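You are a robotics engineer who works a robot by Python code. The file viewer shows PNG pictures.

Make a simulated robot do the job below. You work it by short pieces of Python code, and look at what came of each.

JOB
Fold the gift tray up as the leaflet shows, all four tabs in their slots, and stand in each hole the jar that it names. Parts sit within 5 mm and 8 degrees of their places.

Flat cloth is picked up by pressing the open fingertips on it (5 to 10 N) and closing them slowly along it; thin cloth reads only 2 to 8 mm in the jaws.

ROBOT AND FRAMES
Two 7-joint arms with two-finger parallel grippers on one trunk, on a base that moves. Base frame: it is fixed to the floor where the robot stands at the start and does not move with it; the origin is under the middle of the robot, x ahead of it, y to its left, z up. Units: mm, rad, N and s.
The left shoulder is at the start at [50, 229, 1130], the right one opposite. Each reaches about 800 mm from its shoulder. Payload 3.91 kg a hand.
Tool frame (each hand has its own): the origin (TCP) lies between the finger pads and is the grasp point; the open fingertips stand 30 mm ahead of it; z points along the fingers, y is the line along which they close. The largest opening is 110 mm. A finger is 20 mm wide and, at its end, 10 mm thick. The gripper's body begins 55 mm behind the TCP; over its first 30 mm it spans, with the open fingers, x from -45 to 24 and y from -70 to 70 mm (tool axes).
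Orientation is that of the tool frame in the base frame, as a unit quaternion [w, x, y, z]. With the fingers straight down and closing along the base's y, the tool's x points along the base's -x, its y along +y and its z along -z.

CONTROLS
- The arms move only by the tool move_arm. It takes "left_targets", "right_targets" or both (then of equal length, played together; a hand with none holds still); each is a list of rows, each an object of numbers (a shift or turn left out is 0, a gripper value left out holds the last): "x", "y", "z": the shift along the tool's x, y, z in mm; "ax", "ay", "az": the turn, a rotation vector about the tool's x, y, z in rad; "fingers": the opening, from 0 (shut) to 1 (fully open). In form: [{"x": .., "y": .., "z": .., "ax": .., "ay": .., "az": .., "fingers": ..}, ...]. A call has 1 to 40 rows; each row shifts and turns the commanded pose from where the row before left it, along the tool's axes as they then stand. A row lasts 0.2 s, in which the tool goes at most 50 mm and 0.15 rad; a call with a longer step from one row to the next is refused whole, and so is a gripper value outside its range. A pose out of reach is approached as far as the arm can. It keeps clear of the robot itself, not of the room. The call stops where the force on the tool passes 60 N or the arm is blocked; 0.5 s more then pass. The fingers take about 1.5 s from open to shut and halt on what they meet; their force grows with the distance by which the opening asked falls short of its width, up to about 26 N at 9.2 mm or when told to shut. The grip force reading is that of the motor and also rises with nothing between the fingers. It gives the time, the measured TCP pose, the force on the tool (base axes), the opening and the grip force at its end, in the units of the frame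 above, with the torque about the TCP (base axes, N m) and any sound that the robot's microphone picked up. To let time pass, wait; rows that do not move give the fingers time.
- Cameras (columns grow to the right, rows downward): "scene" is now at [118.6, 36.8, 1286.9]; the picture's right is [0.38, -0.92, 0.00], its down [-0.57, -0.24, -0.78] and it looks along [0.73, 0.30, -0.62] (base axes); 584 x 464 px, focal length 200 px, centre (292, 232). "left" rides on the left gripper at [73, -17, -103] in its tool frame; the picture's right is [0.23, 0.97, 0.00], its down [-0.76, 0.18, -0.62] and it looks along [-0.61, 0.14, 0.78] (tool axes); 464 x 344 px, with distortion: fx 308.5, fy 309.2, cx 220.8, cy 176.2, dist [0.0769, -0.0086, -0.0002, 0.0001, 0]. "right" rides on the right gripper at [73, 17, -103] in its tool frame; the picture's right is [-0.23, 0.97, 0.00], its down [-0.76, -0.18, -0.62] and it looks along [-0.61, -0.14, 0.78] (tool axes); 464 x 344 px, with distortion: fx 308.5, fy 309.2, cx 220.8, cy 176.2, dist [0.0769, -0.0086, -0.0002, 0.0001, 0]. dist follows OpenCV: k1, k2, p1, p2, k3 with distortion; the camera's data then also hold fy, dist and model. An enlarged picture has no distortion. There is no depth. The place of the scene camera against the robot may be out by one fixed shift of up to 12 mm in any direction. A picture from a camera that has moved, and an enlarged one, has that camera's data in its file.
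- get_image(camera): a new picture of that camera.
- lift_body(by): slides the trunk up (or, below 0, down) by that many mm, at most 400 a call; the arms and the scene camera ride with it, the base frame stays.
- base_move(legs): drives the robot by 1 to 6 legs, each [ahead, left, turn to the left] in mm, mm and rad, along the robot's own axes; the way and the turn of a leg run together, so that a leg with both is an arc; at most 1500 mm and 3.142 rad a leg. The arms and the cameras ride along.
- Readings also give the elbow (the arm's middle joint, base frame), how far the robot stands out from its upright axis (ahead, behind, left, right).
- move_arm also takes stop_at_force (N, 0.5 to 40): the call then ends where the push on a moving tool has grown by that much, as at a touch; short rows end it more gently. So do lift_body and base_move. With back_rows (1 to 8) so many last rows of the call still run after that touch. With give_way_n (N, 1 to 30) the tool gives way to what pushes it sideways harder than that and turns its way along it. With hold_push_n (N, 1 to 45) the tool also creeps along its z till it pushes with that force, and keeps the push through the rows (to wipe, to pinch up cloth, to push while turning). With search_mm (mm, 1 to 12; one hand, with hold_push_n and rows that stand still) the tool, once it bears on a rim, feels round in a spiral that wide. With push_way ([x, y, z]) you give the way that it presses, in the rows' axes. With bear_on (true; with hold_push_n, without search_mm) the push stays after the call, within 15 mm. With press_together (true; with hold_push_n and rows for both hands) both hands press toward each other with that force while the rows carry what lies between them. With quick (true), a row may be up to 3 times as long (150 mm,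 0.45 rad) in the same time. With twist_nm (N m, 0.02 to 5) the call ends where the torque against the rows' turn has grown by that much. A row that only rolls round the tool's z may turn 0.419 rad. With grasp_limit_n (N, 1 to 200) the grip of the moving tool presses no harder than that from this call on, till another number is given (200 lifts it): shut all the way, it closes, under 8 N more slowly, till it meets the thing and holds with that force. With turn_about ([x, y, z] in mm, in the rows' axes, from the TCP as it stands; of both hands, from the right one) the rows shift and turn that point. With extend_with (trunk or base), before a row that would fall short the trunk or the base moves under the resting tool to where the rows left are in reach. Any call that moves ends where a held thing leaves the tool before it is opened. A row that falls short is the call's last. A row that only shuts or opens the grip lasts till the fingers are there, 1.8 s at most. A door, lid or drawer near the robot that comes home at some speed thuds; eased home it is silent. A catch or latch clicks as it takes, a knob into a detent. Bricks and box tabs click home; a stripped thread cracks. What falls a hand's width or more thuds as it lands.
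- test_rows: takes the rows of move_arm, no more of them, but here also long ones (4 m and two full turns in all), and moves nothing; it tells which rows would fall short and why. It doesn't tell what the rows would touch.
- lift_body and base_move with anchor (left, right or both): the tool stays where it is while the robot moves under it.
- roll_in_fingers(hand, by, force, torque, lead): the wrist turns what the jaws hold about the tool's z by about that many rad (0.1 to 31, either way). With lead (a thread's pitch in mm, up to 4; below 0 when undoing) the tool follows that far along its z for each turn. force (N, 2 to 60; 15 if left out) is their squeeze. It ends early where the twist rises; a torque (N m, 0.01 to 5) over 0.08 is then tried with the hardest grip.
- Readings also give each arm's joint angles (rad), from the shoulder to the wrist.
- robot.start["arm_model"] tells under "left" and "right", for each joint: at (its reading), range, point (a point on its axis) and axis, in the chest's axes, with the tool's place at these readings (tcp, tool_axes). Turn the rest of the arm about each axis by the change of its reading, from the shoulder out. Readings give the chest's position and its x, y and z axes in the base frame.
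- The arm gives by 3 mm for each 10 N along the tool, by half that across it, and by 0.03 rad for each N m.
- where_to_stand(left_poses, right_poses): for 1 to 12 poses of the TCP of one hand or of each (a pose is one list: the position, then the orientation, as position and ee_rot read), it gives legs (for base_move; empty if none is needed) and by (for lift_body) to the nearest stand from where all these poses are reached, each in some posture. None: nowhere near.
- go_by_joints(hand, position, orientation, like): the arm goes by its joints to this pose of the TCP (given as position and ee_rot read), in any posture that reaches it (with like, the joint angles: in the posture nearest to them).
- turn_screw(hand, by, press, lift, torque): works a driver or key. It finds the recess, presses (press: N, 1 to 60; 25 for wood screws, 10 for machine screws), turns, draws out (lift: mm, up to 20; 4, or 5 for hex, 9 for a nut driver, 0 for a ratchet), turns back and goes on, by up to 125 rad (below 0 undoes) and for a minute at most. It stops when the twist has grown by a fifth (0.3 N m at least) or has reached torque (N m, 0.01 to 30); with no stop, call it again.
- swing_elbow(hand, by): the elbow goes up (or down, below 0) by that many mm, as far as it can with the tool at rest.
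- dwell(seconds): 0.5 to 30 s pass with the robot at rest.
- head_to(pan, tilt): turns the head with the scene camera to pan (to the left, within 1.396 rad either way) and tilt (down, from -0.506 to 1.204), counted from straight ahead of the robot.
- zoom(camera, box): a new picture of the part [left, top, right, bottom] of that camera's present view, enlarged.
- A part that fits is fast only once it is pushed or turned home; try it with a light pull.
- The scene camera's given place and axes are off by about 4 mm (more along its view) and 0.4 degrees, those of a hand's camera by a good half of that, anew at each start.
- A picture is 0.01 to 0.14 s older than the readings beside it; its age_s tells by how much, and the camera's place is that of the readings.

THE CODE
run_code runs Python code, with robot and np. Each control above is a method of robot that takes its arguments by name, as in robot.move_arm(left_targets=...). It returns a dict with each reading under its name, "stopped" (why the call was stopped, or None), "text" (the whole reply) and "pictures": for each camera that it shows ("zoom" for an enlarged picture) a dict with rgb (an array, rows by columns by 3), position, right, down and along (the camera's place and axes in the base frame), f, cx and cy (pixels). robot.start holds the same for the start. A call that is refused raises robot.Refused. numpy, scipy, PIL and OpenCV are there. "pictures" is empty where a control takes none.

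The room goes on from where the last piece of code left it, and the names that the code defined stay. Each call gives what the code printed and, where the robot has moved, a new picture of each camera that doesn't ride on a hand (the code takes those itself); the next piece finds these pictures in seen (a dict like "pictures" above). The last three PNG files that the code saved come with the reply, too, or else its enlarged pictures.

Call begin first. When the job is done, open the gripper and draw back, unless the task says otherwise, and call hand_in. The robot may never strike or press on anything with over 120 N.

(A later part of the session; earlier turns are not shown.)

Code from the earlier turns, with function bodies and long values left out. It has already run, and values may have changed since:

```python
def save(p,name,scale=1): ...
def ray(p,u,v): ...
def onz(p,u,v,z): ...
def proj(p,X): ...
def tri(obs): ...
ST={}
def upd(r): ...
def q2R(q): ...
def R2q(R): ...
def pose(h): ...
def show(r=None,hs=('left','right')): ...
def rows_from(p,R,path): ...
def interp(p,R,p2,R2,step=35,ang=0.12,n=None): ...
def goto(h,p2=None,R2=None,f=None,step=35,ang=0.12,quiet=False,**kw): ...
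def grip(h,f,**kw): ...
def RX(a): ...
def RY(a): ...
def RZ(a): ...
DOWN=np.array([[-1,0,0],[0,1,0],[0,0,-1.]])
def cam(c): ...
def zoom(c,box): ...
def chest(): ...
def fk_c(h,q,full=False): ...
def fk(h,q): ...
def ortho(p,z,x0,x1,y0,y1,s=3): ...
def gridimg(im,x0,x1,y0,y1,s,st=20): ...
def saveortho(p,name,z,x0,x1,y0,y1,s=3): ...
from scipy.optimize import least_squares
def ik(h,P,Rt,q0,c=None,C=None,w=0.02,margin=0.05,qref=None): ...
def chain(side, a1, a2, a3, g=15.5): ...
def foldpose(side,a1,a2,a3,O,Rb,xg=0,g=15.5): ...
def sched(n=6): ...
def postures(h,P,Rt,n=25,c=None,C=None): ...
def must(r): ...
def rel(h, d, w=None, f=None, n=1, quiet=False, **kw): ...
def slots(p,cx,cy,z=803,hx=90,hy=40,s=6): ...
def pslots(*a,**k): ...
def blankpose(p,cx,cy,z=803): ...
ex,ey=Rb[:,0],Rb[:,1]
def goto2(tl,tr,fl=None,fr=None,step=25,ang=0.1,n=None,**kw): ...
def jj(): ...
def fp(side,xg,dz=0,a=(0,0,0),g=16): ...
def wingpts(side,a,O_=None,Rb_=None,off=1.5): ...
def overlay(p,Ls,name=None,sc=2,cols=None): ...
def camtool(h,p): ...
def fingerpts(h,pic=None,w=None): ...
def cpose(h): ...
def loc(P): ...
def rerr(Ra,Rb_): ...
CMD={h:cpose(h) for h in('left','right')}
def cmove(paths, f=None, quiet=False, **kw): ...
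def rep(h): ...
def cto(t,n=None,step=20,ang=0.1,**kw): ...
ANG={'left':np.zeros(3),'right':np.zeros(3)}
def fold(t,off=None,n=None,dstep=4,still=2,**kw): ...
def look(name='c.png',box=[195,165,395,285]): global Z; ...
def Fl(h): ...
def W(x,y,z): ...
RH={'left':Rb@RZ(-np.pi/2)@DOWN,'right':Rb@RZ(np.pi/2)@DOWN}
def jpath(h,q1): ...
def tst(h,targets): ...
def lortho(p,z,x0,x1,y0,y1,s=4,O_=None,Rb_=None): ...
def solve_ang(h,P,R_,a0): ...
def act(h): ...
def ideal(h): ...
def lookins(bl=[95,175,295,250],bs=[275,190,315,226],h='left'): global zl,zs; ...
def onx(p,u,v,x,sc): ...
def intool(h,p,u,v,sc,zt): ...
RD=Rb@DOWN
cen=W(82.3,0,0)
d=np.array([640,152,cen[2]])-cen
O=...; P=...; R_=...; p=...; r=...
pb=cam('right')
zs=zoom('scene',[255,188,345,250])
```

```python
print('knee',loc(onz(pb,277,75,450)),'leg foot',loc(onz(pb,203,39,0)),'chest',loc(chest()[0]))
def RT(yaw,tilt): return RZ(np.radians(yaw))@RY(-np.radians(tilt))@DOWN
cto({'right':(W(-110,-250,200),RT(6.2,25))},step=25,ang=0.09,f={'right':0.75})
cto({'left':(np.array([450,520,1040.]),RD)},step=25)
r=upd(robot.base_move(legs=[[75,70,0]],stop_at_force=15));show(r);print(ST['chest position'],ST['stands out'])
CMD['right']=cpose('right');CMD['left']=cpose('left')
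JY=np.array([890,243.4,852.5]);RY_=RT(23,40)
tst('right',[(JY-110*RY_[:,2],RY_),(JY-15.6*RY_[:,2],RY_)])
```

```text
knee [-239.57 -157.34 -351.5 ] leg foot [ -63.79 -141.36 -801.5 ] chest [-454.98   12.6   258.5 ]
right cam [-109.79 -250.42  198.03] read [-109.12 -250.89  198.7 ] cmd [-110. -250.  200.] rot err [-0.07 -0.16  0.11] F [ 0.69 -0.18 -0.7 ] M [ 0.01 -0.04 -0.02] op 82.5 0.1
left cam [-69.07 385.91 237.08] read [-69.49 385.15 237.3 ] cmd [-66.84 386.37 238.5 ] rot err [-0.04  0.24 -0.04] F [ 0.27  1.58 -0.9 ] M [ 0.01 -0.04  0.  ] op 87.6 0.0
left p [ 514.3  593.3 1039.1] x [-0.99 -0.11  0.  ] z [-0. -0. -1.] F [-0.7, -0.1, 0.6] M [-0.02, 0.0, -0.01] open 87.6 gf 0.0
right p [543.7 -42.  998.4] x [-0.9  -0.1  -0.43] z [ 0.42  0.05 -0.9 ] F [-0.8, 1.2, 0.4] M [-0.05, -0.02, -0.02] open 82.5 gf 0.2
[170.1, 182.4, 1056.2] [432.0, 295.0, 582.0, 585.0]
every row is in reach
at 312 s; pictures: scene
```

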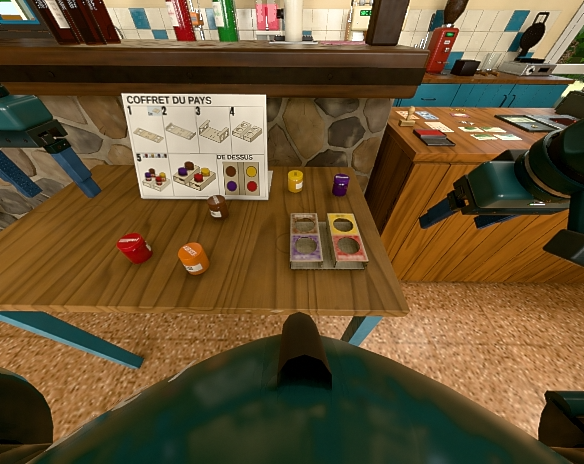

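```python
def cyl(c,z0=800,h=59,r=24.3):
    u=np.linspace(0,2*np.pi,33)
    return [np.stack([c[0]+rr*np.cos(u),c[1]+rr*np.sin(u),np.full(33,z)],1) for z,rr in((z0+h,r),(z0,r-1))]
def zaround(c,X,half=50):
    p=cam(c);u,v=proj(p,X)[0];H,W_=p['rgb'].shape[:2];hw=half*W_/H
    l=int(np.clip(u-hw,0,W_-2*hw));t=int(np.clip(v-half,0,H-2*half))
    return zoom(c,[l,t,l+2*hw,t+2*half])
cto({'right':(JY-130*RY_[:,2]+[0,0,20],RY_)},step=25,ang=0.08,quiet=True)
cto({'right':(JY-85*RY_[:,2],RY_)},step=15);jj()
z1=zaround('right',JY-[0,0,20],75);overlay(z1,cyl(JY)+fingerpts('right',z1),'a.png')
z2=zaround('scene',JY-[0,0,20],40);overlay(z2,cyl(JY),'b.png',sc=1.5);
```

```text
right cam [289.4   46.   115.31] read [289.91  45.34 116.  ] cmd [288.4   48.07 116.11] rot err [-0.08  0.13 -0.05] F [-0.22 -0.18 -0.7 ] M [ 0.01 -0.    0.01] op 82.5 0.1
left [2.288, 1.251, -1.854, 1.827, 1.894, -1.902, 0.602] elbow [-236.84  600.28  324.8 ]
right [1.531, 0.269, -1.473, 1.183, 1.068, -1.08, 0.709] elbow [ -28.58 -213.27  242.8 ]
at 317 s; pictures: scene, a.png, b.png
```

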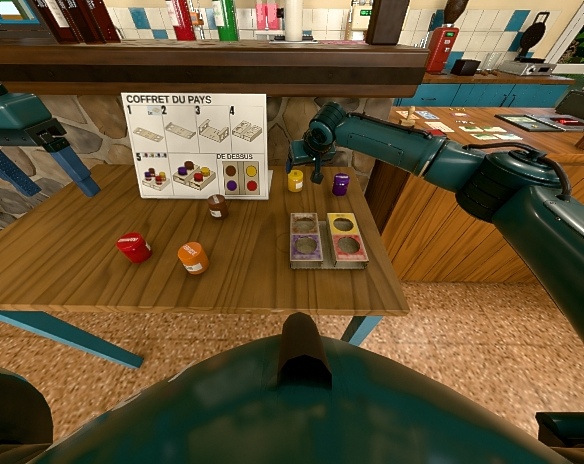

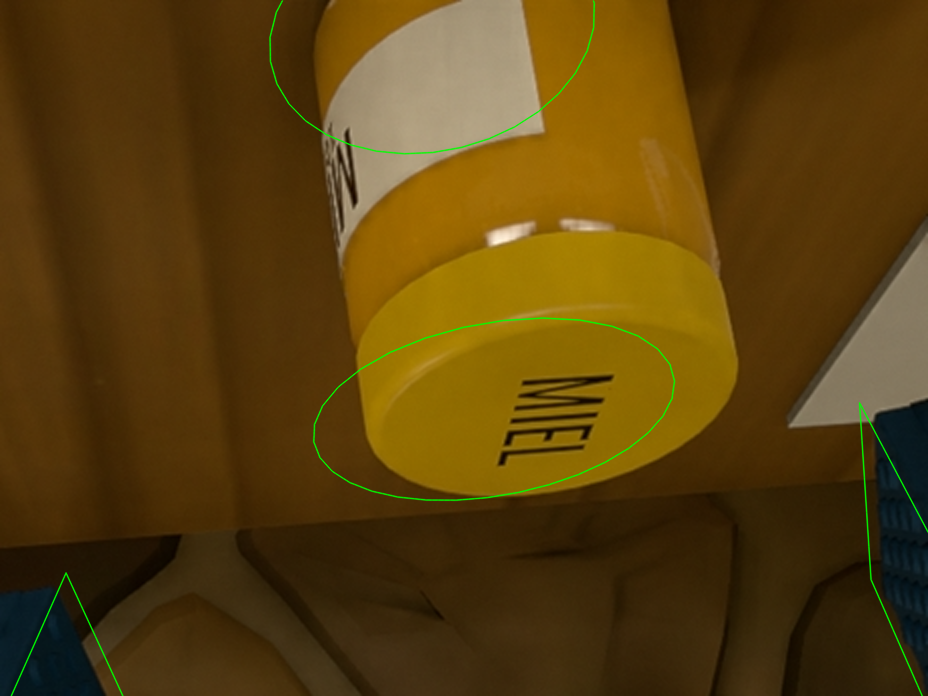

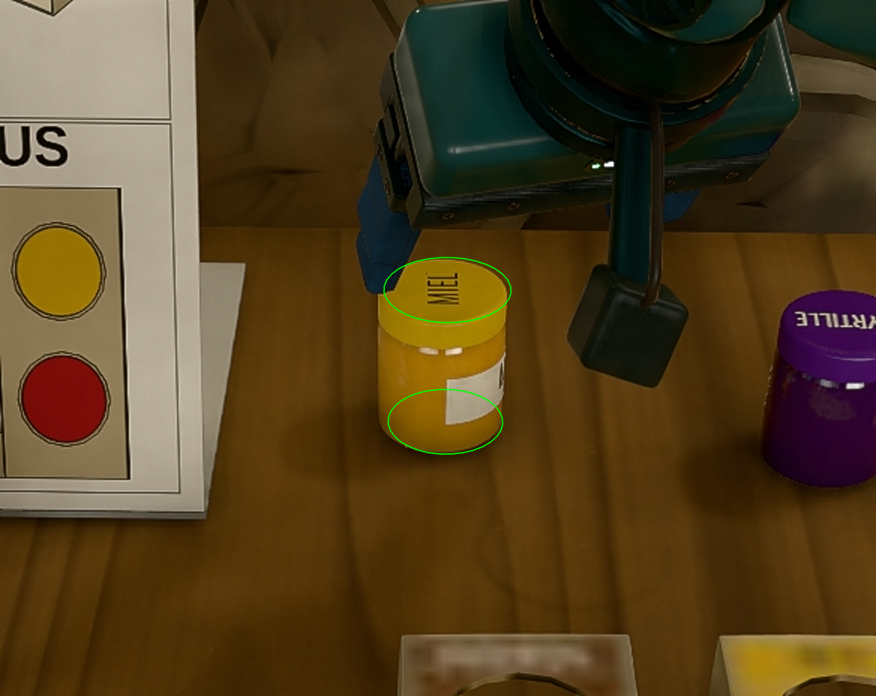

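```python
def fitc(p,pts,z,sc):
    P=np.array([onz(p,(u+.5)/sc-.5,(v+.5)/sc-.5,z)[:2] for u,v in pts])
    s=least_squares(lambda a:np.linalg.norm(P-a[:2],axis=1)-a[2],np.r_[P.mean(0),24]);print('circle',s.x,'res',np.abs(s.fun).max());return s.x
pts=[(372,440),(420,482),(500,494),(600,478),(700,425),(737,365),(385,405),(520,314),(600,305)]
for z in(856,859):c=fitc(z1,pts,z,2)
print(onz(z1,556/2,420/2,859),onz(z2,444/1.5,289/1.5,859)+5.7*ey,tri([(z1,556/2,420/2),(z2,444/1.5,289/1.5)]))
JY=np.array([c[0],c[1],852.5])
cto({'right':(JY-60*RY_[:,2],RY_)},step=10)
z1=zaround('right',JY-[0,0,20],100);overlay(z1,cyl(JY)+fingerpts('right',z1),'a.png');
```

```text
circle [893.39 253.3   25.43] res 1.095185363253261
circle [887.86 251.2   24.61] res 1.0598947499521536
[890.7  252.47 859.  ] [889.01 250.05 859.  ] (array([864.15, 242.33, 873.31]), [0.1, 0.1])
right cam [303.32  59.55  95.26] read [303.47  59.06  95.1 ] cmd [302.5   60.7   96.96] rot err [-0.07  0.11 -0.17] F [ 0.57 -0.26  0.1 ] M [-0.05  0.01  0.03] op 82.5 0.1
at 319 s; pictures: scene, a.png
```

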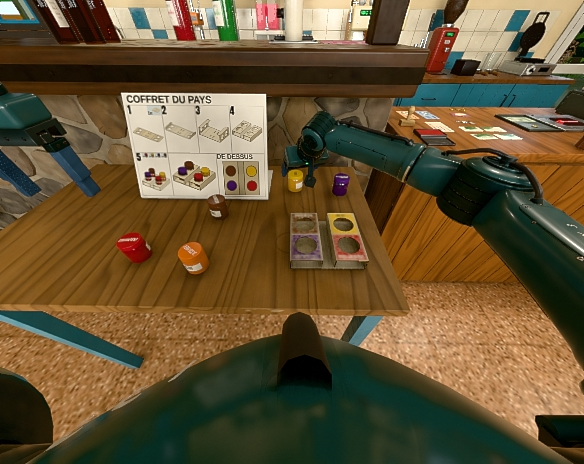

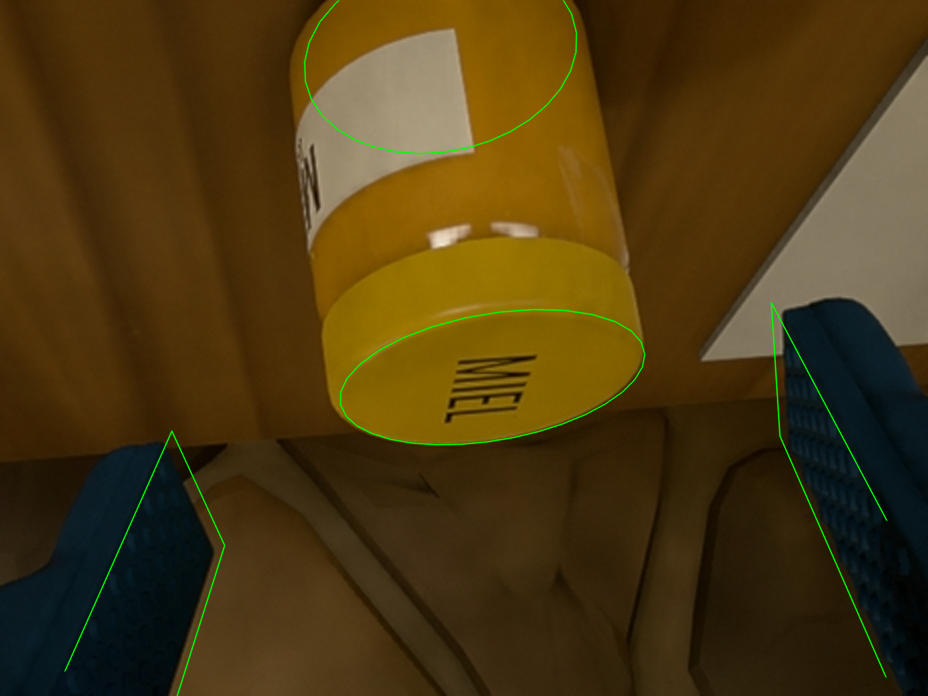

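```python
r=cto({'right':(JY-15*RY_[:,2]+[0.5,0,1],RY_)},step=6,stop_at_force=3)
z1=zaround('right',JY-[0,0,20],120);overlay(z1,cyl(JY)+fingerpts('right',z1),'a.png');
```

```text
right cam [331.76  68.07  62.33] read [331.    67.13  62.2 ] cmd [330.69  69.01  63.49] rot err [-0.08  0.17 -0.14] F [ 0.35 -0.44  0.4 ] M [ 0.01 -0.01 -0.02] op 82.5 0.1
at 321 s; pictures: scene, a.png
```

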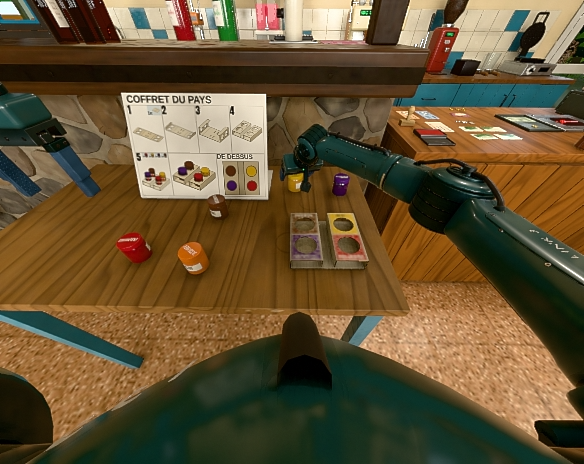

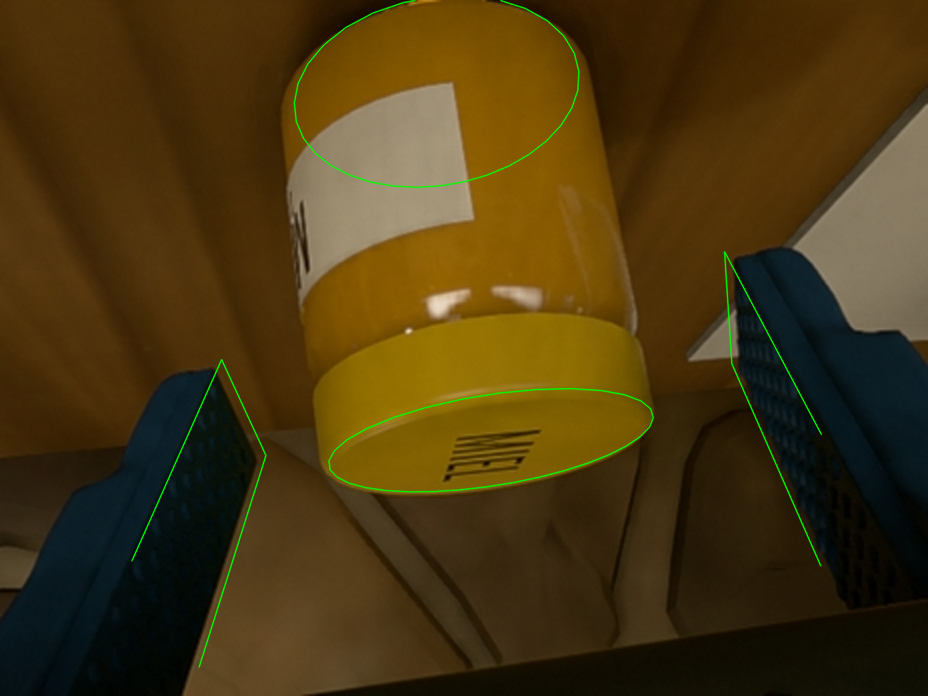

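```python
def actW(h): return (cpose(h)[0]+pose(h)[0])/2
r=upd(robot.move_arm(right_targets=[{'fingers':0.0}],grasp_limit_n=18));upd(robot.dwell(seconds=0.5));rep('right')
P,R_=CMD['right'];Pa=actW('right')
JB={'right':R_.T@(np.array([JY[0]+0.3,JY[1]-0.5,800])-Pa)};JB['right'][1]=0;print(JB)
z1=cam('right');overlay(z1,cyl(Pa+R_@JB['right'])+fingerpts('right',z1),'a.png');
cto({'right':(P+[0,0,75],R_)},step=12)
HOLE={'yellow':(118.5,-52.5),'red':(46.1,-52.5),'brown':(118.5,51.5),'purple':(46.1,51.5)}
def over(h,name,zb,Rp,dx=0,dy=0):
    # jar bottom centre zb above the base's top face
    return W(HOLE[name][0]+dx,HOLE[name][1]+dy,1.5+zb)-Rp@JB[h],Rp
Rp=RT(6.2,40)
cto({'right':over('right','yellow',72,Rp)},step=20,ang=0.06)
cto({'right':over('right','yellow',44,Rp)},step=8,stop_at_force=3);jj()
def check(h,name,sb=38):
    global z1,z2
    P,R_=camtool(h,cam(h));jb=P+R_@JB[h];print('jar bottom',loc(jb),loc(actW(h)+R_@JB[h]),'hole',HOLE[name])
    z1=cam(h);overlay(z1,wingpts(1,ANG['left'],off=-1.5)[2:]+wingpts(-1,ANG['right'],off=-1.5)[2:]+cyl(jb,jb[2]),'b.png')
    z2=zaround('scene',W(*HOLE[name],45)-5.7*ey,sb);save(z2,'c.png',1.6)
check('right','yellow')
```

```text
right cam [331.98  68.32  62.47] read [331.14  67.42  62.3 ] cmd [330.69  69.01  63.49] rot err [-0.06  0.16 -0.12] F [-0.14  0.52 -1.  ] M [ 0.01 -0.03 -0.02] op 49.2 17.1
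{'right': array([34.35,  0.  , 54.57])}
right cam [332.29  66.58 138.83] read [332.4   66.08 137.5 ] cmd [330.69  69.01 138.49] rot err [-0.02  0.09 -0.03] F [-0.84 -0.31 -1.3 ] M [0.02 0.01 0.04] op 49.2 17.0
right cam [111.47 -54.31 137.51] read [110.74 -53.99 139.4 ] cmd [109.74 -52.5  137.38] rot err [ 0.26 -0.22  0.24] F [ 0.23  0.28 -1.3 ] M [0.01 0.04 0.02] op 49.2 17.4
right cam [112.57 -54.35 107.41] read [111.1  -53.42 108.3 ] cmd [109.74 -52.5  109.38] rot err [ 0.18 -0.21  0.21] F [-1.17 -0.58 -1.5 ] M [-0.02  0.04  0.  ] op 49.2 17.4
left [2.285, 1.253, -1.854, 1.831, 1.892, -1.899, 0.604] elbow [-238.51  600.66  326.9 ]
right [1.522, 0.745, -1.52, 2.117, 0.86, -1.461, 1.389] elbow [ -92.06 -342.98  242.4 ]
jar bottom [121.57 -54.12  43.56] [120.83 -53.66  44.  ] hole (118.5, -52.5)
at 329 s; pictures: scene, a.png, b.png, c.png
```

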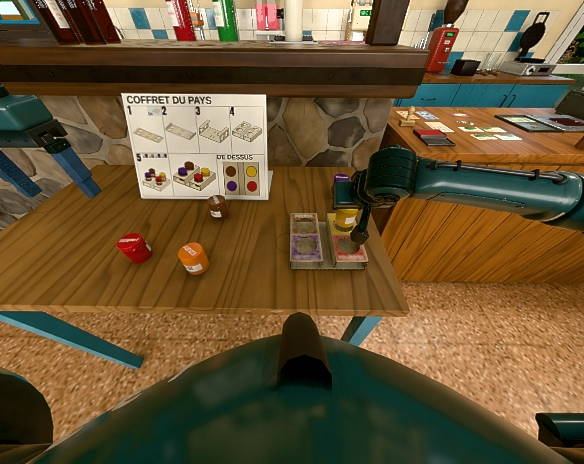

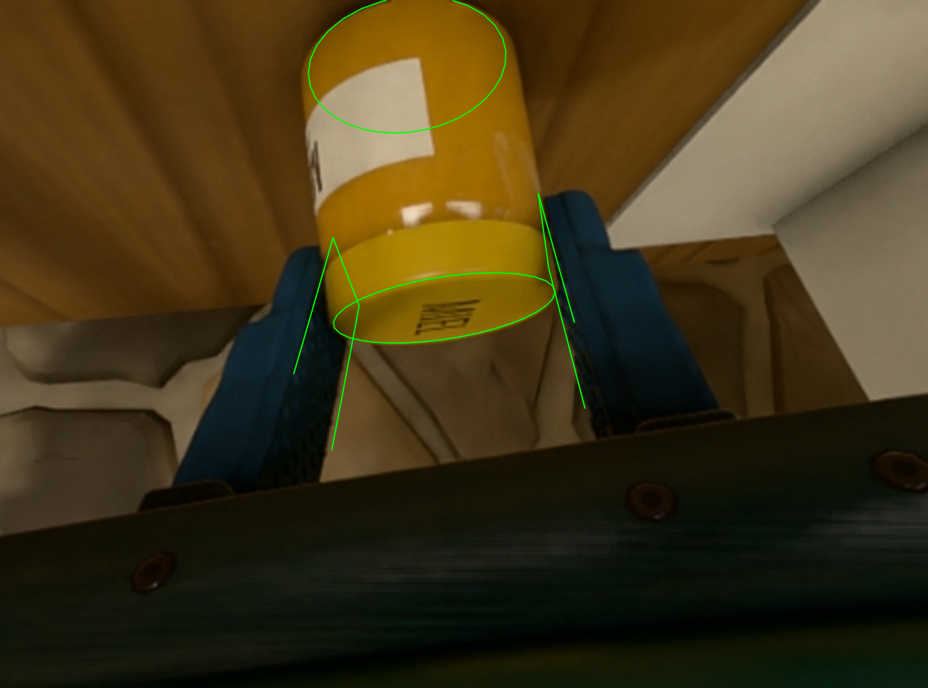

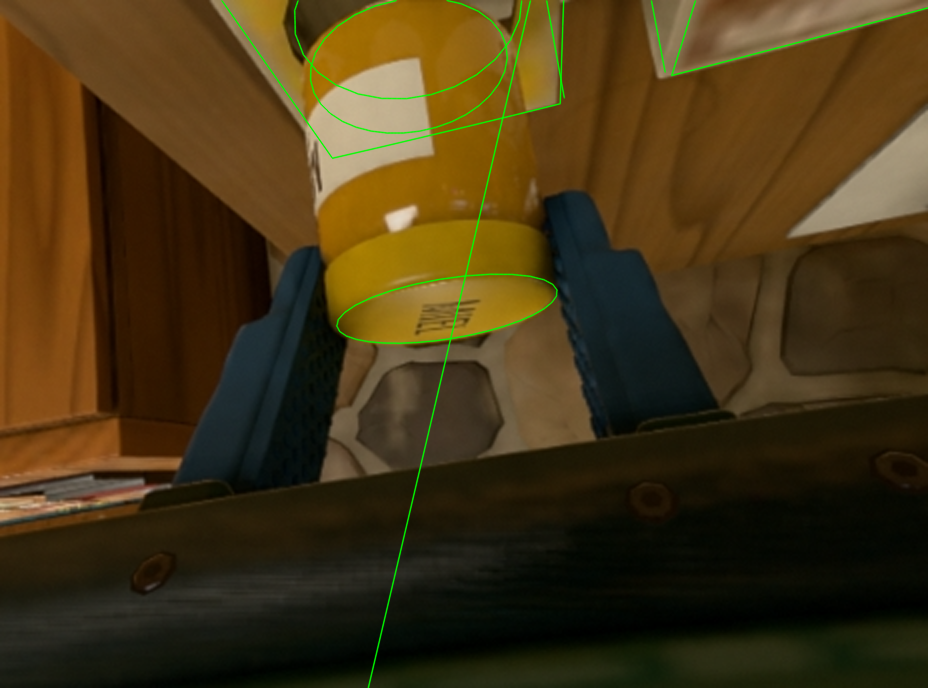

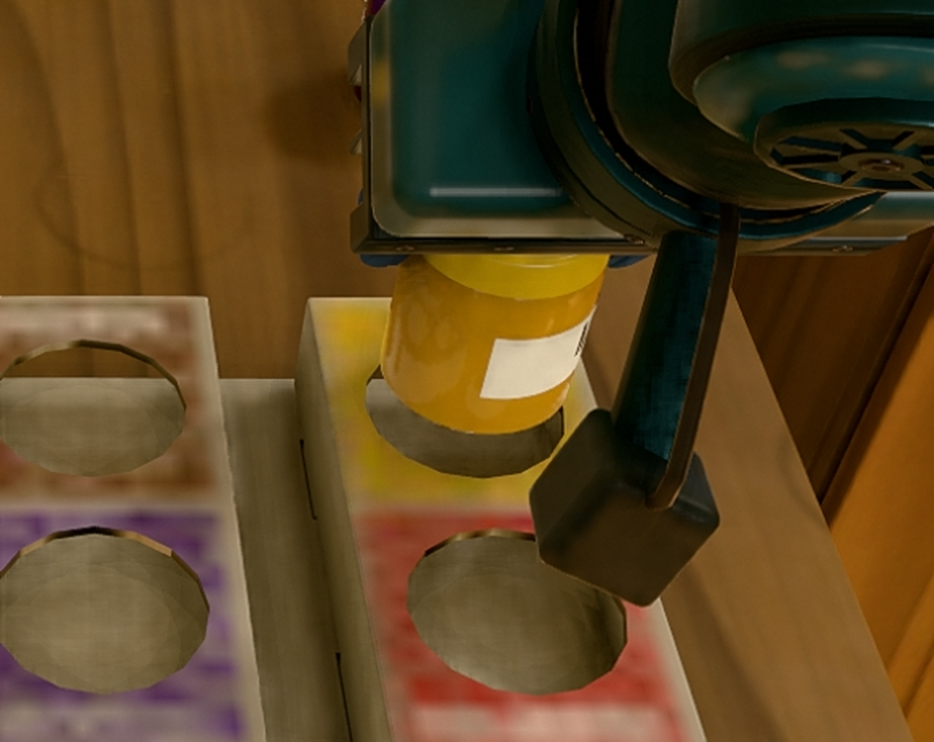

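```python
cto({'right':over('right','yellow',36,Rp,-2.3,1.1)},step=3,stop_at_force=3)
check('right','yellow',26)
```

```text
right cam [109.22 -50.08 100.83] read [108.82 -51.26 101.5 ] cmd [107.44 -51.4  101.38] rot err [ 0.09 -0.21  0.27] F [-0.35  0.44 -2.7 ] M [-0.01  0.04  0.01] op 49.2 17.0
jar bottom [118.21 -49.93  36.98] [118.01 -50.52  37.31] hole (118.5, -52.5)
at 330 s; pictures: scene, b.png, c.png
```

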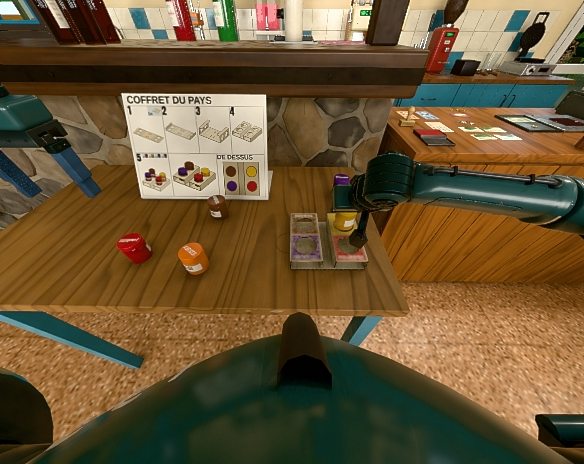

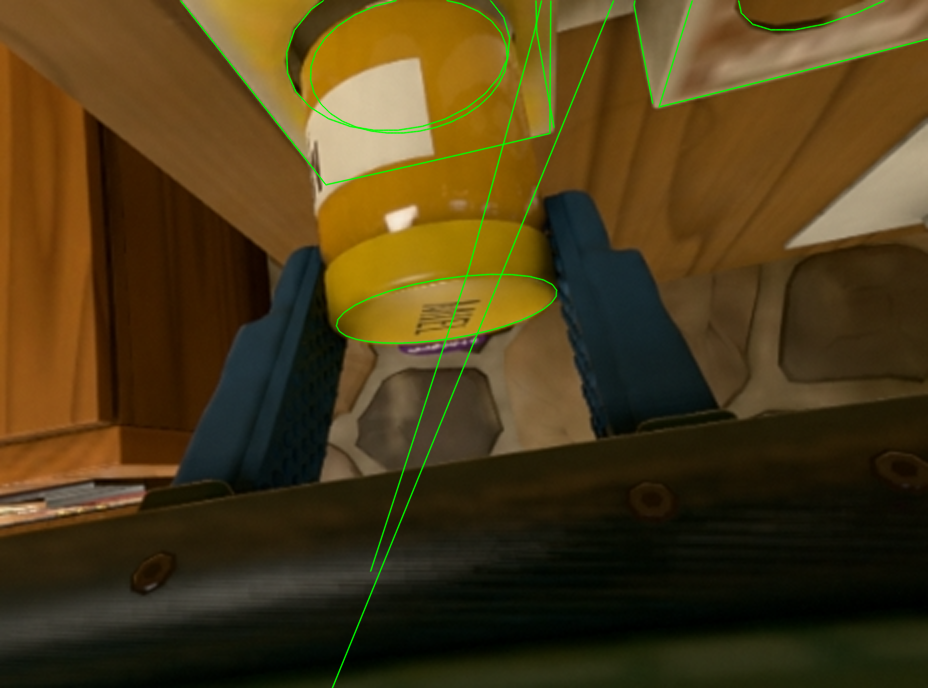

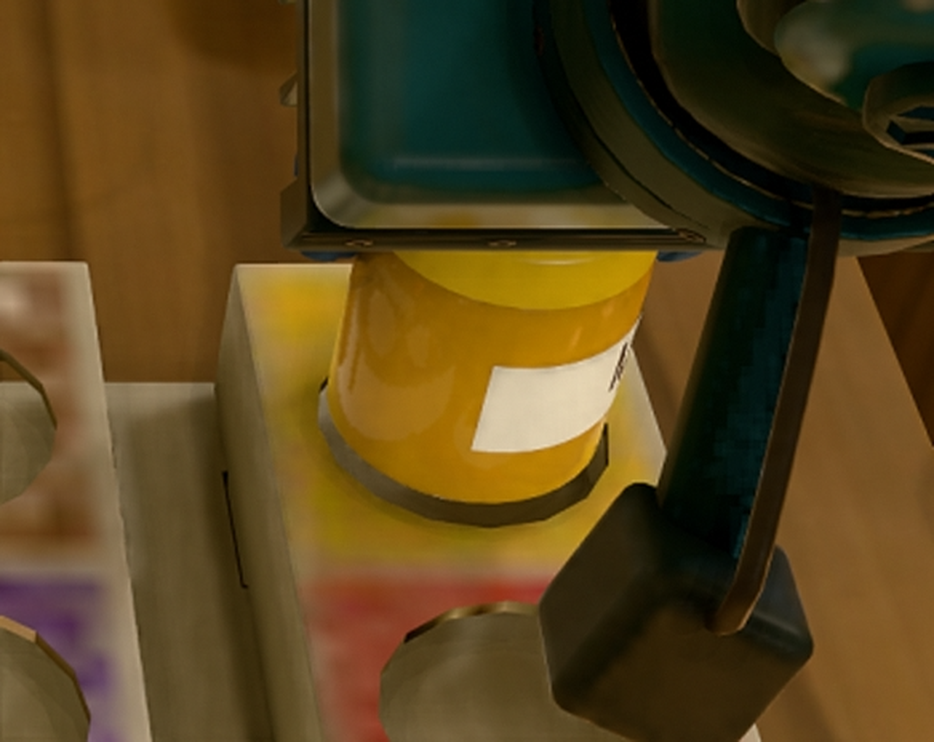

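```python
r=cto({'right':over('right','yellow',26,Rp,-2.3,0.2)},step=2,stop_at_force=3)
if not r['stopped']:
    r=cto({'right':over('right','yellow',5,Rp,-2.3,0.2)},step=4,stop_at_force=3)
if not r['stopped']:
    r=cto({'right':over('right','yellow',-4,Rp,-2.3,0.2)},step=1,stop_at_force=3)
check('right','yellow',32)
```

```text
right cam [109.17 -52.35  91.41] read [109.32 -53.13  92.  ] cmd [107.44 -52.3   91.38] rot err [ 0.18 -0.21  0.16] F [ 0.74  0.32 -1.9 ] M [-0.05  0.04  0.01] op 49.2 17.1
right cam [110.51 -51.79  68.63] read [108.1 -54.2  68. ] cmd [107.44 -52.3   70.38] rot err [ 0.13 -0.16  0.18] F [-0.45  0.45 -2.7 ] M [ 0.03  0.01 -0.01] op 49.2 17.2
STOPPED stopped in row 6 (right hand): the force on the tool changed by as much as was asked; the commanded pose now lies on the row's line, as far along as the tool got []
right cam [110.6  -51.29  65.06] read [109.13 -53.91  65.5 ] cmd [110.6  -51.29  65.06] rot err [0. 0. 0.] F [ 0.08 -1.12 -0.3 ] M [-0.02  0.05 -0.01] op 49.2 17.1
jar bottom [119.58 -51.28   1.2 ] [118.85 -52.59   1.43] hole (118.5, -52.5)
at 335 s; pictures: scene, b.png, c.png
```

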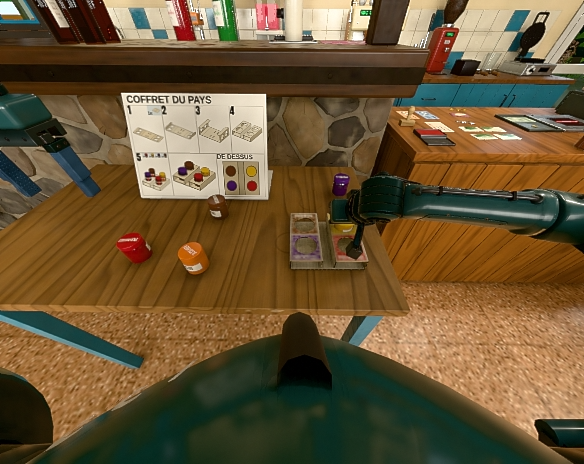

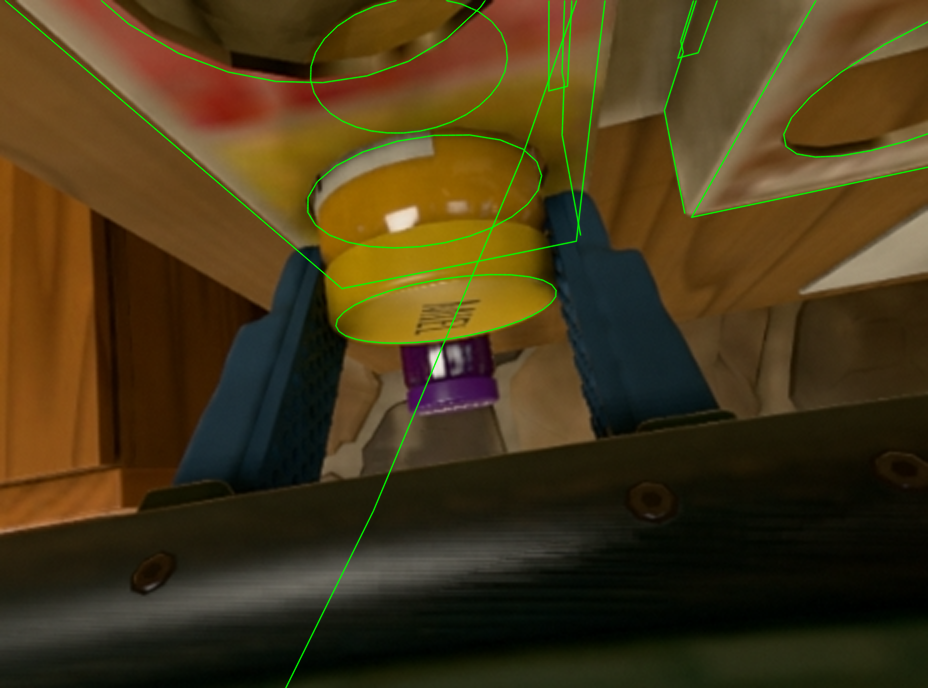

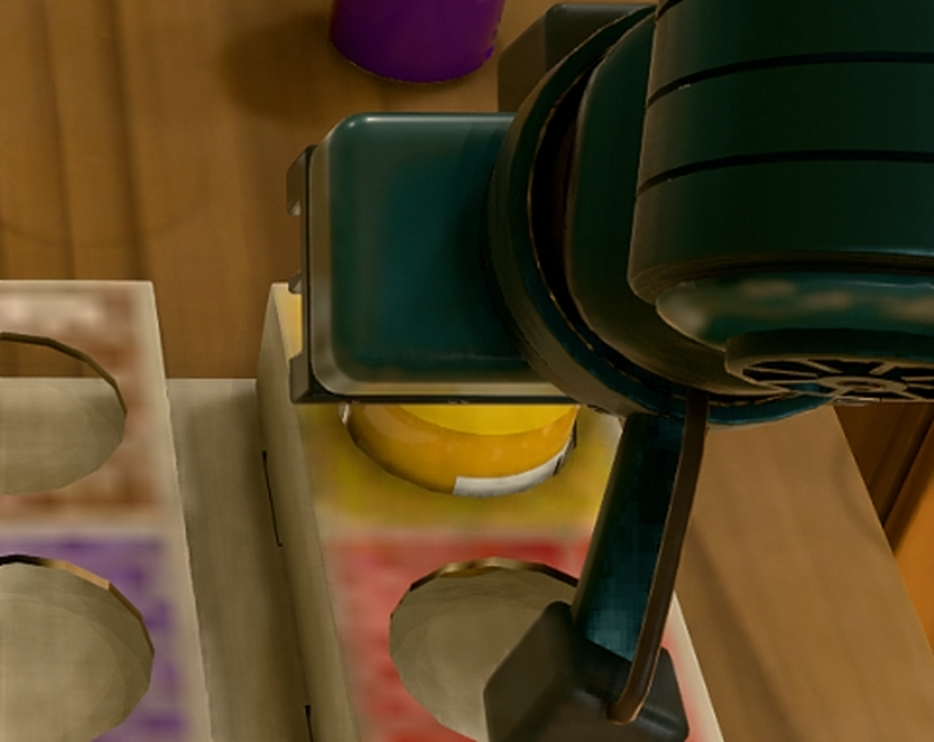

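```python
r=upd(robot.move_arm(right_targets=[{'fingers':0.62}]));rep('right')
P,R_=CMD['right']
cto({'right':(P+[0,0,70],R_)},step=10,stop_at_force=4)
cto({'right':(W(60,-230,190),RT(6.2,25))},step=25,f={'right':0.75})
JBr=np.array([725,462,852.5]);RB_=RT(6.2,15)
CMD['left']=cpose('left')
cto({'left':(JBr-130*RB_[:,2]+[-20,0,0],RB_)},step=25,f={'left':0.75},quiet=True)
cto({'left':(JBr-85*RB_[:,2],RB_)},step=15);jj()
z1=zaround('left',JBr-[0,0,20],95);overlay(z1,cyl(JBr)+fingerpts('left',z1),'a.png')
z2=zaround('scene',W(82,0,40),42);save(z2,'b.png',1.5);
```

```text
right cam [110.6  -51.3   65.05] read [109.24 -53.82  65.5 ] cmd [110.6  -51.29  65.06] rot err [-0.01  0.    0.  ] F [ 0.21  0.98 -1.  ] M [-0.04  0.   -0.03] op 68.4 0.0
right cam [110.74 -50.33 134.68] read [110.69 -52.57 136.6 ] cmd [110.6  -51.29 135.06] rot err [0.12 0.11 0.1 ] F [-0.18 -0.69 -1.  ] M [ 0.04 -0.    0.03] op 68.4 0.0
right cam [  59.72 -231.12  191.25] read [  60.32 -231.08  193.8 ] cmd [  60. -230.  190.] rot err [ 0.36  0.29 -0.21] F [ 0.67 -0.27  1.1 ] M [0.02 0.02 0.  ] op 82.6 0.0
left cam [178.41 297.83 132.21] read [179.37 296.35 132.8 ] cmd [178.28 299.01 133.1 ] rot err [0.06 0.13 0.01] F [ 0.6  -0.06  0.2 ] M [-0.03 -0.03  0.02] op 82.4 0.1
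left [1.929, 0.707, -1.908, 1.55, 1.651, -1.302, 0.826] elbow [-93.31 496.47 339.7 ]
right [1.653, 1.255, -1.288, 2.093, 1.456, -1.578, 0.822] elbow [-216.82 -437.66  272.4 ]
at 344 s; pictures: scene, a.png, b.png
```

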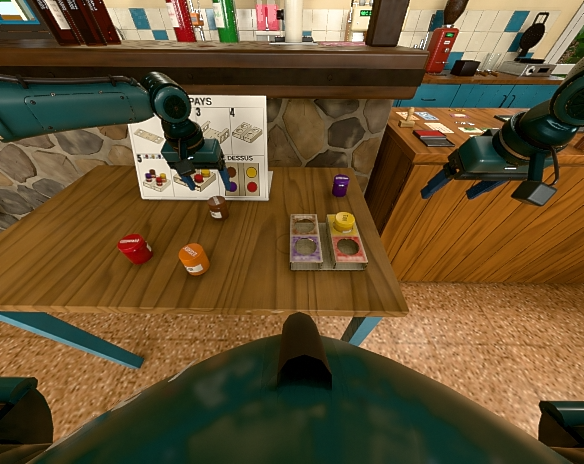

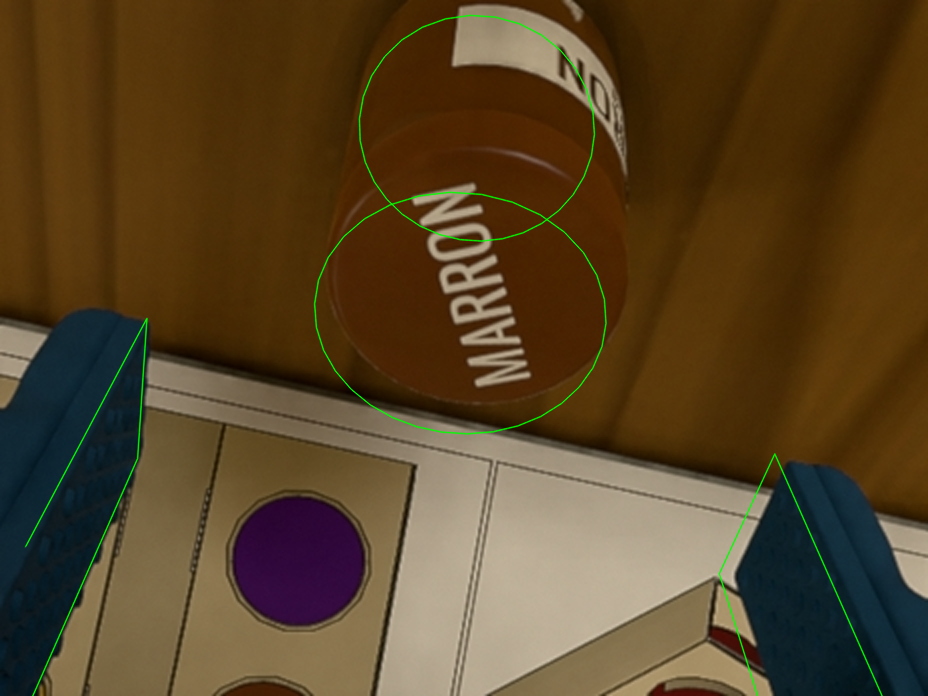

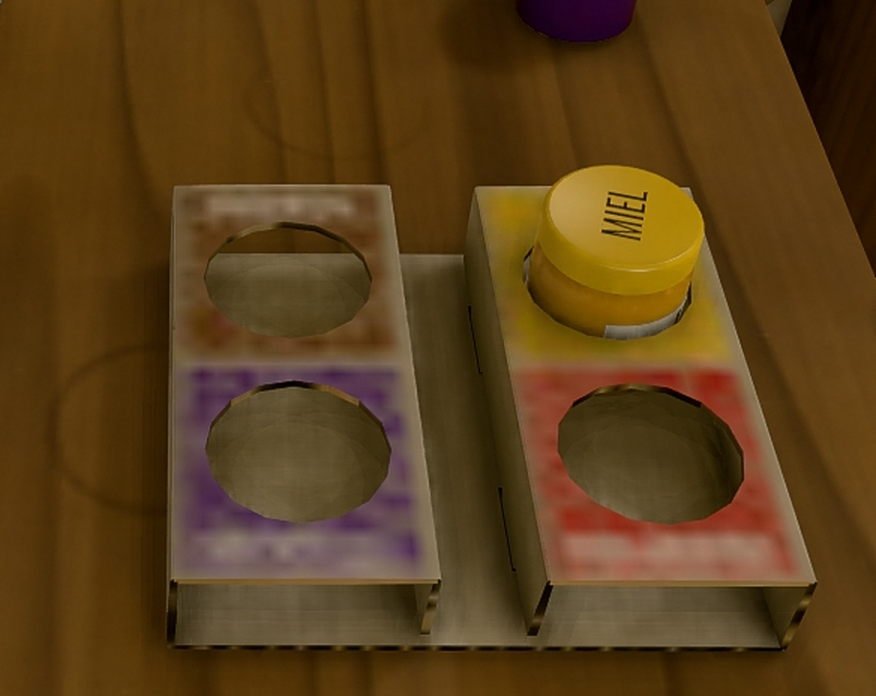

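```python
c=fitc(z1,[(333,275),(355,345),(410,388),(480,402),(560,383),(610,335),(627,270),(560,165),(490,148),(390,172)],858.5,2)
JBr=np.array([c[0],c[1],852.5])-1.2*RB_[:,1]
cto({'left':(JBr-65*RB_[:,2],RB_)},step=8)
r=cto({'left':(JBr-17*RB_[:,2],RB_)},step=6,stop_at_force=3)
z1=cam('left');overlay(z1,cyl(JBr+1.2*RB_[:,1])+fingerpts('left',z1),'a.png');
```

```text
circle [717.34 462.59  24.12] res 0.5936421721288063
left cam [176.82 299.29 113.89] read [176.12 298.82 114.3 ] cmd [175.9  299.22 113.79] rot err [ 0.05  0.02 -0.01] F [0.45 0.45 0.4 ] M [-0.02 -0.02 -0.06] op 82.4 0.1
left cam [190.12 298.98  67.35] read [188.45 298.38  67.2 ] cmd [188.33 299.22  67.42] rot err [ 0.09  0.05 -0.02] F [ 0.66 -0.37  0.1 ] M [ 0.03 -0.   -0.03] op 82.4 0.0
at 348 s; pictures: scene, a.png
```

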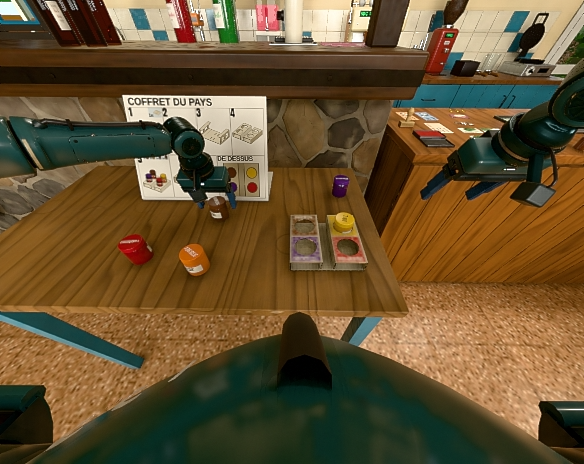

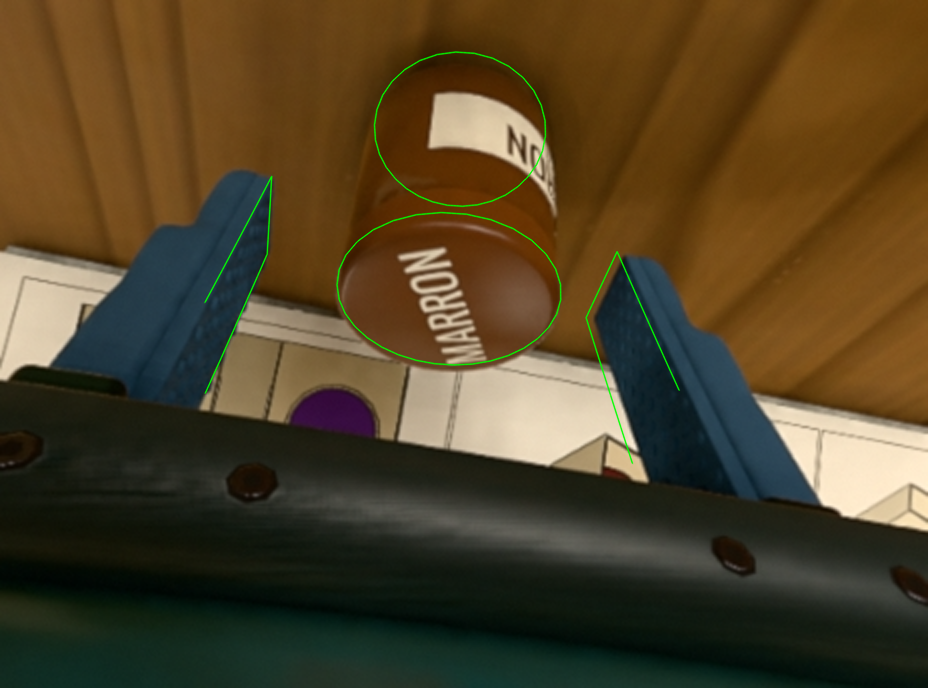

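```python
Pc,Rc=camtool('left',z1)
r=upd(robot.move_arm(left_targets=[{'fingers':0.0}],grasp_limit_n=18));upd(robot.dwell(seconds=0.5));rep('left')
P,R_=CMD['left']
JB['left']=Rc.T@(np.array([JBr[0]+1.5,JBr[1],800])-Pc);JB['left'][1]=0;print(JB)
assert 46<ST['left_opening']<52
cto({'left':(P+[-12,0,85],R_)},step=12)
Rp=RT(6.2,15)
cto({'left':over('left','brown',80,Rp)},step=20,ang=0.06)
cto({'left':over('left','brown',42,Rp)},step=8,stop_at_force=3);jj()
check('left','brown',30)
```

```text
left cam [189.22 300.26  67.05] read [187.11 298.12  67.5 ] cmd [188.33 299.22  67.42] rot err [ 0.04  0.04 -0.11] F [ 0.1  -0.01  0.1 ] M [-0.02 -0.02 -0.03] op 48.9 16.9
{'right': array([34.35,  0.  , 54.57]), 'left': array([13.81,  0.  , 67.58])}
left cam [176.61 299.24 152.5 ] read [176.78 300.25 152.1 ] cmd [176.4  300.51 152.42] rot err [ 0.12  0.02 -0.05] F [ 0.29 -1.04 -2.3 ] M [-0.01  0.03  0.02] op 48.9 17.5
left cam [112.46  51.18 150.5 ] read [114.12  49.35 149.6 ] cmd [114.35  51.5  150.35] rot err [ 0.15  0.15 -0.03] F [-0.04 -0.4  -1.3 ] M [0. 0. 0.] op 48.9 17.3
left cam [112.87  52.11 112.9 ] read [114.09  51.87 113.  ] cmd [114.35  51.5  112.35] rot err [0.06 0.13 0.03] F [-0.47 -0.65 -1.5 ] M [ 0.01  0.02 -0.04] op 48.9 16.8
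left [1.887, 0.127, -1.848, 1.497, 1.648, -1.307, 1.358] elbow [-35.31 330.33 349.7 ]
right [1.651, 1.257, -1.29, 2.094, 1.454, -1.574, 0.822] elbow [-223.49 -437.94  274.9 ]
jar bottom [116.87  52.18  44.04] [117.48  52.06  44.09] hole (118.5, 51.5)
at 356 s; pictures: scene, b.png, c.png
```

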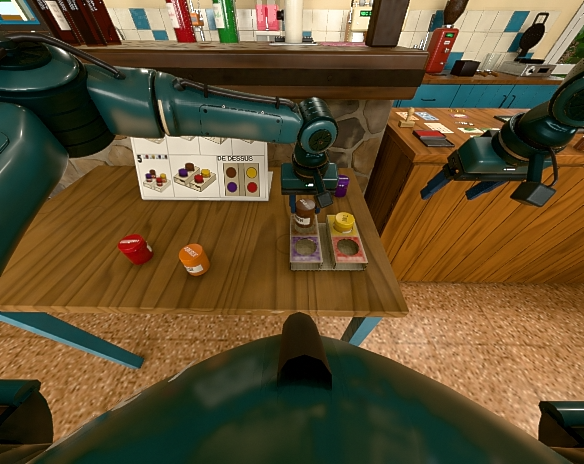

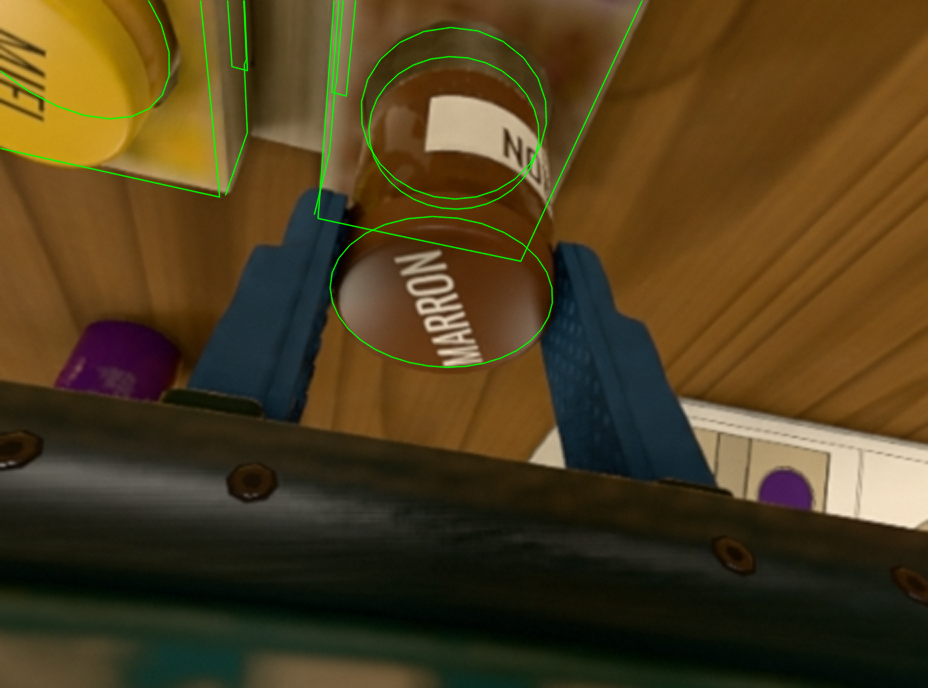

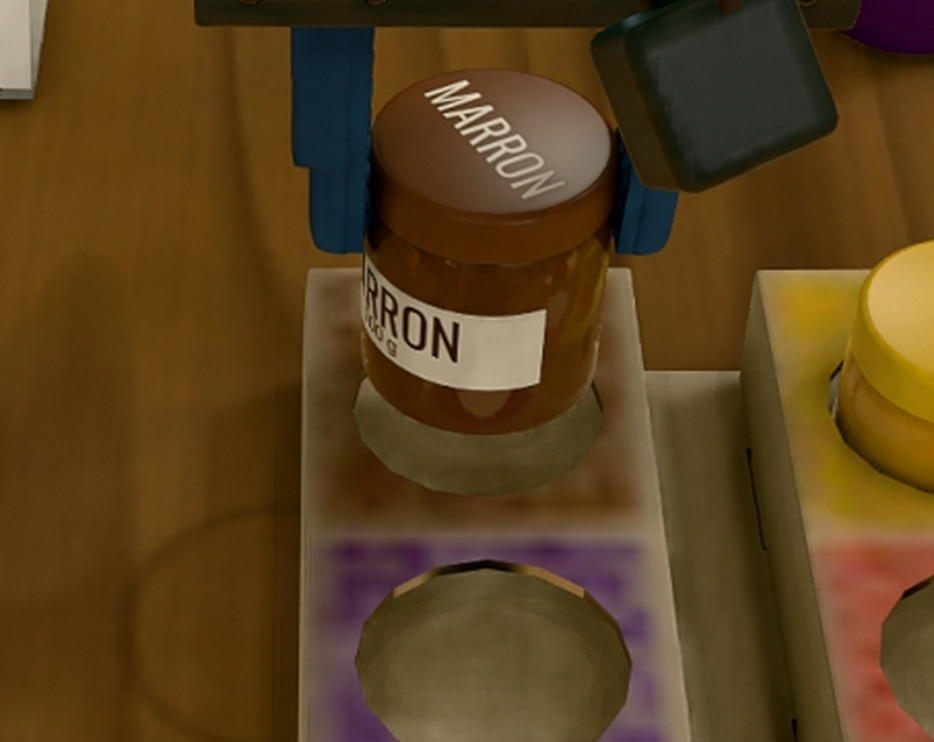

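```python
def insert(h,name,Rp,dx,dy):
    r=cto({h:over(h,name,26,Rp,dx,dy)},step=2,stop_at_force=3)
    if not r['stopped']: r=cto({h:over(h,name,5,Rp,dx,dy)},step=4,stop_at_force=3)
    if not r['stopped']: r=cto({h:over(h,name,-4,Rp,dx,dy)},step=1,stop_at_force=3)
    check(h,name,34)
insert('left','brown',Rp,-0.8,-0.2)
```

```text
STOPPED stopped in row 9 (left hand): the force on the tool changed by as much as was asked; the commanded pose now lies on the row's line, as far along as the tool got []
left cam [114.3   51.42  99.73] read [114.43  50.42 100.  ] cmd [114.3   51.42  99.73] rot err [0. 0. 0.] F [ 0.19 -0.12 -1.6 ] M [ 0.01  0.02 -0.02] op 48.9 17.4
jar bottom [118.31  51.54  30.87] [118.38  51.04  31.01] hole (118.5, 51.5)
at 359 s; pictures: scene, b.png, c.png
```

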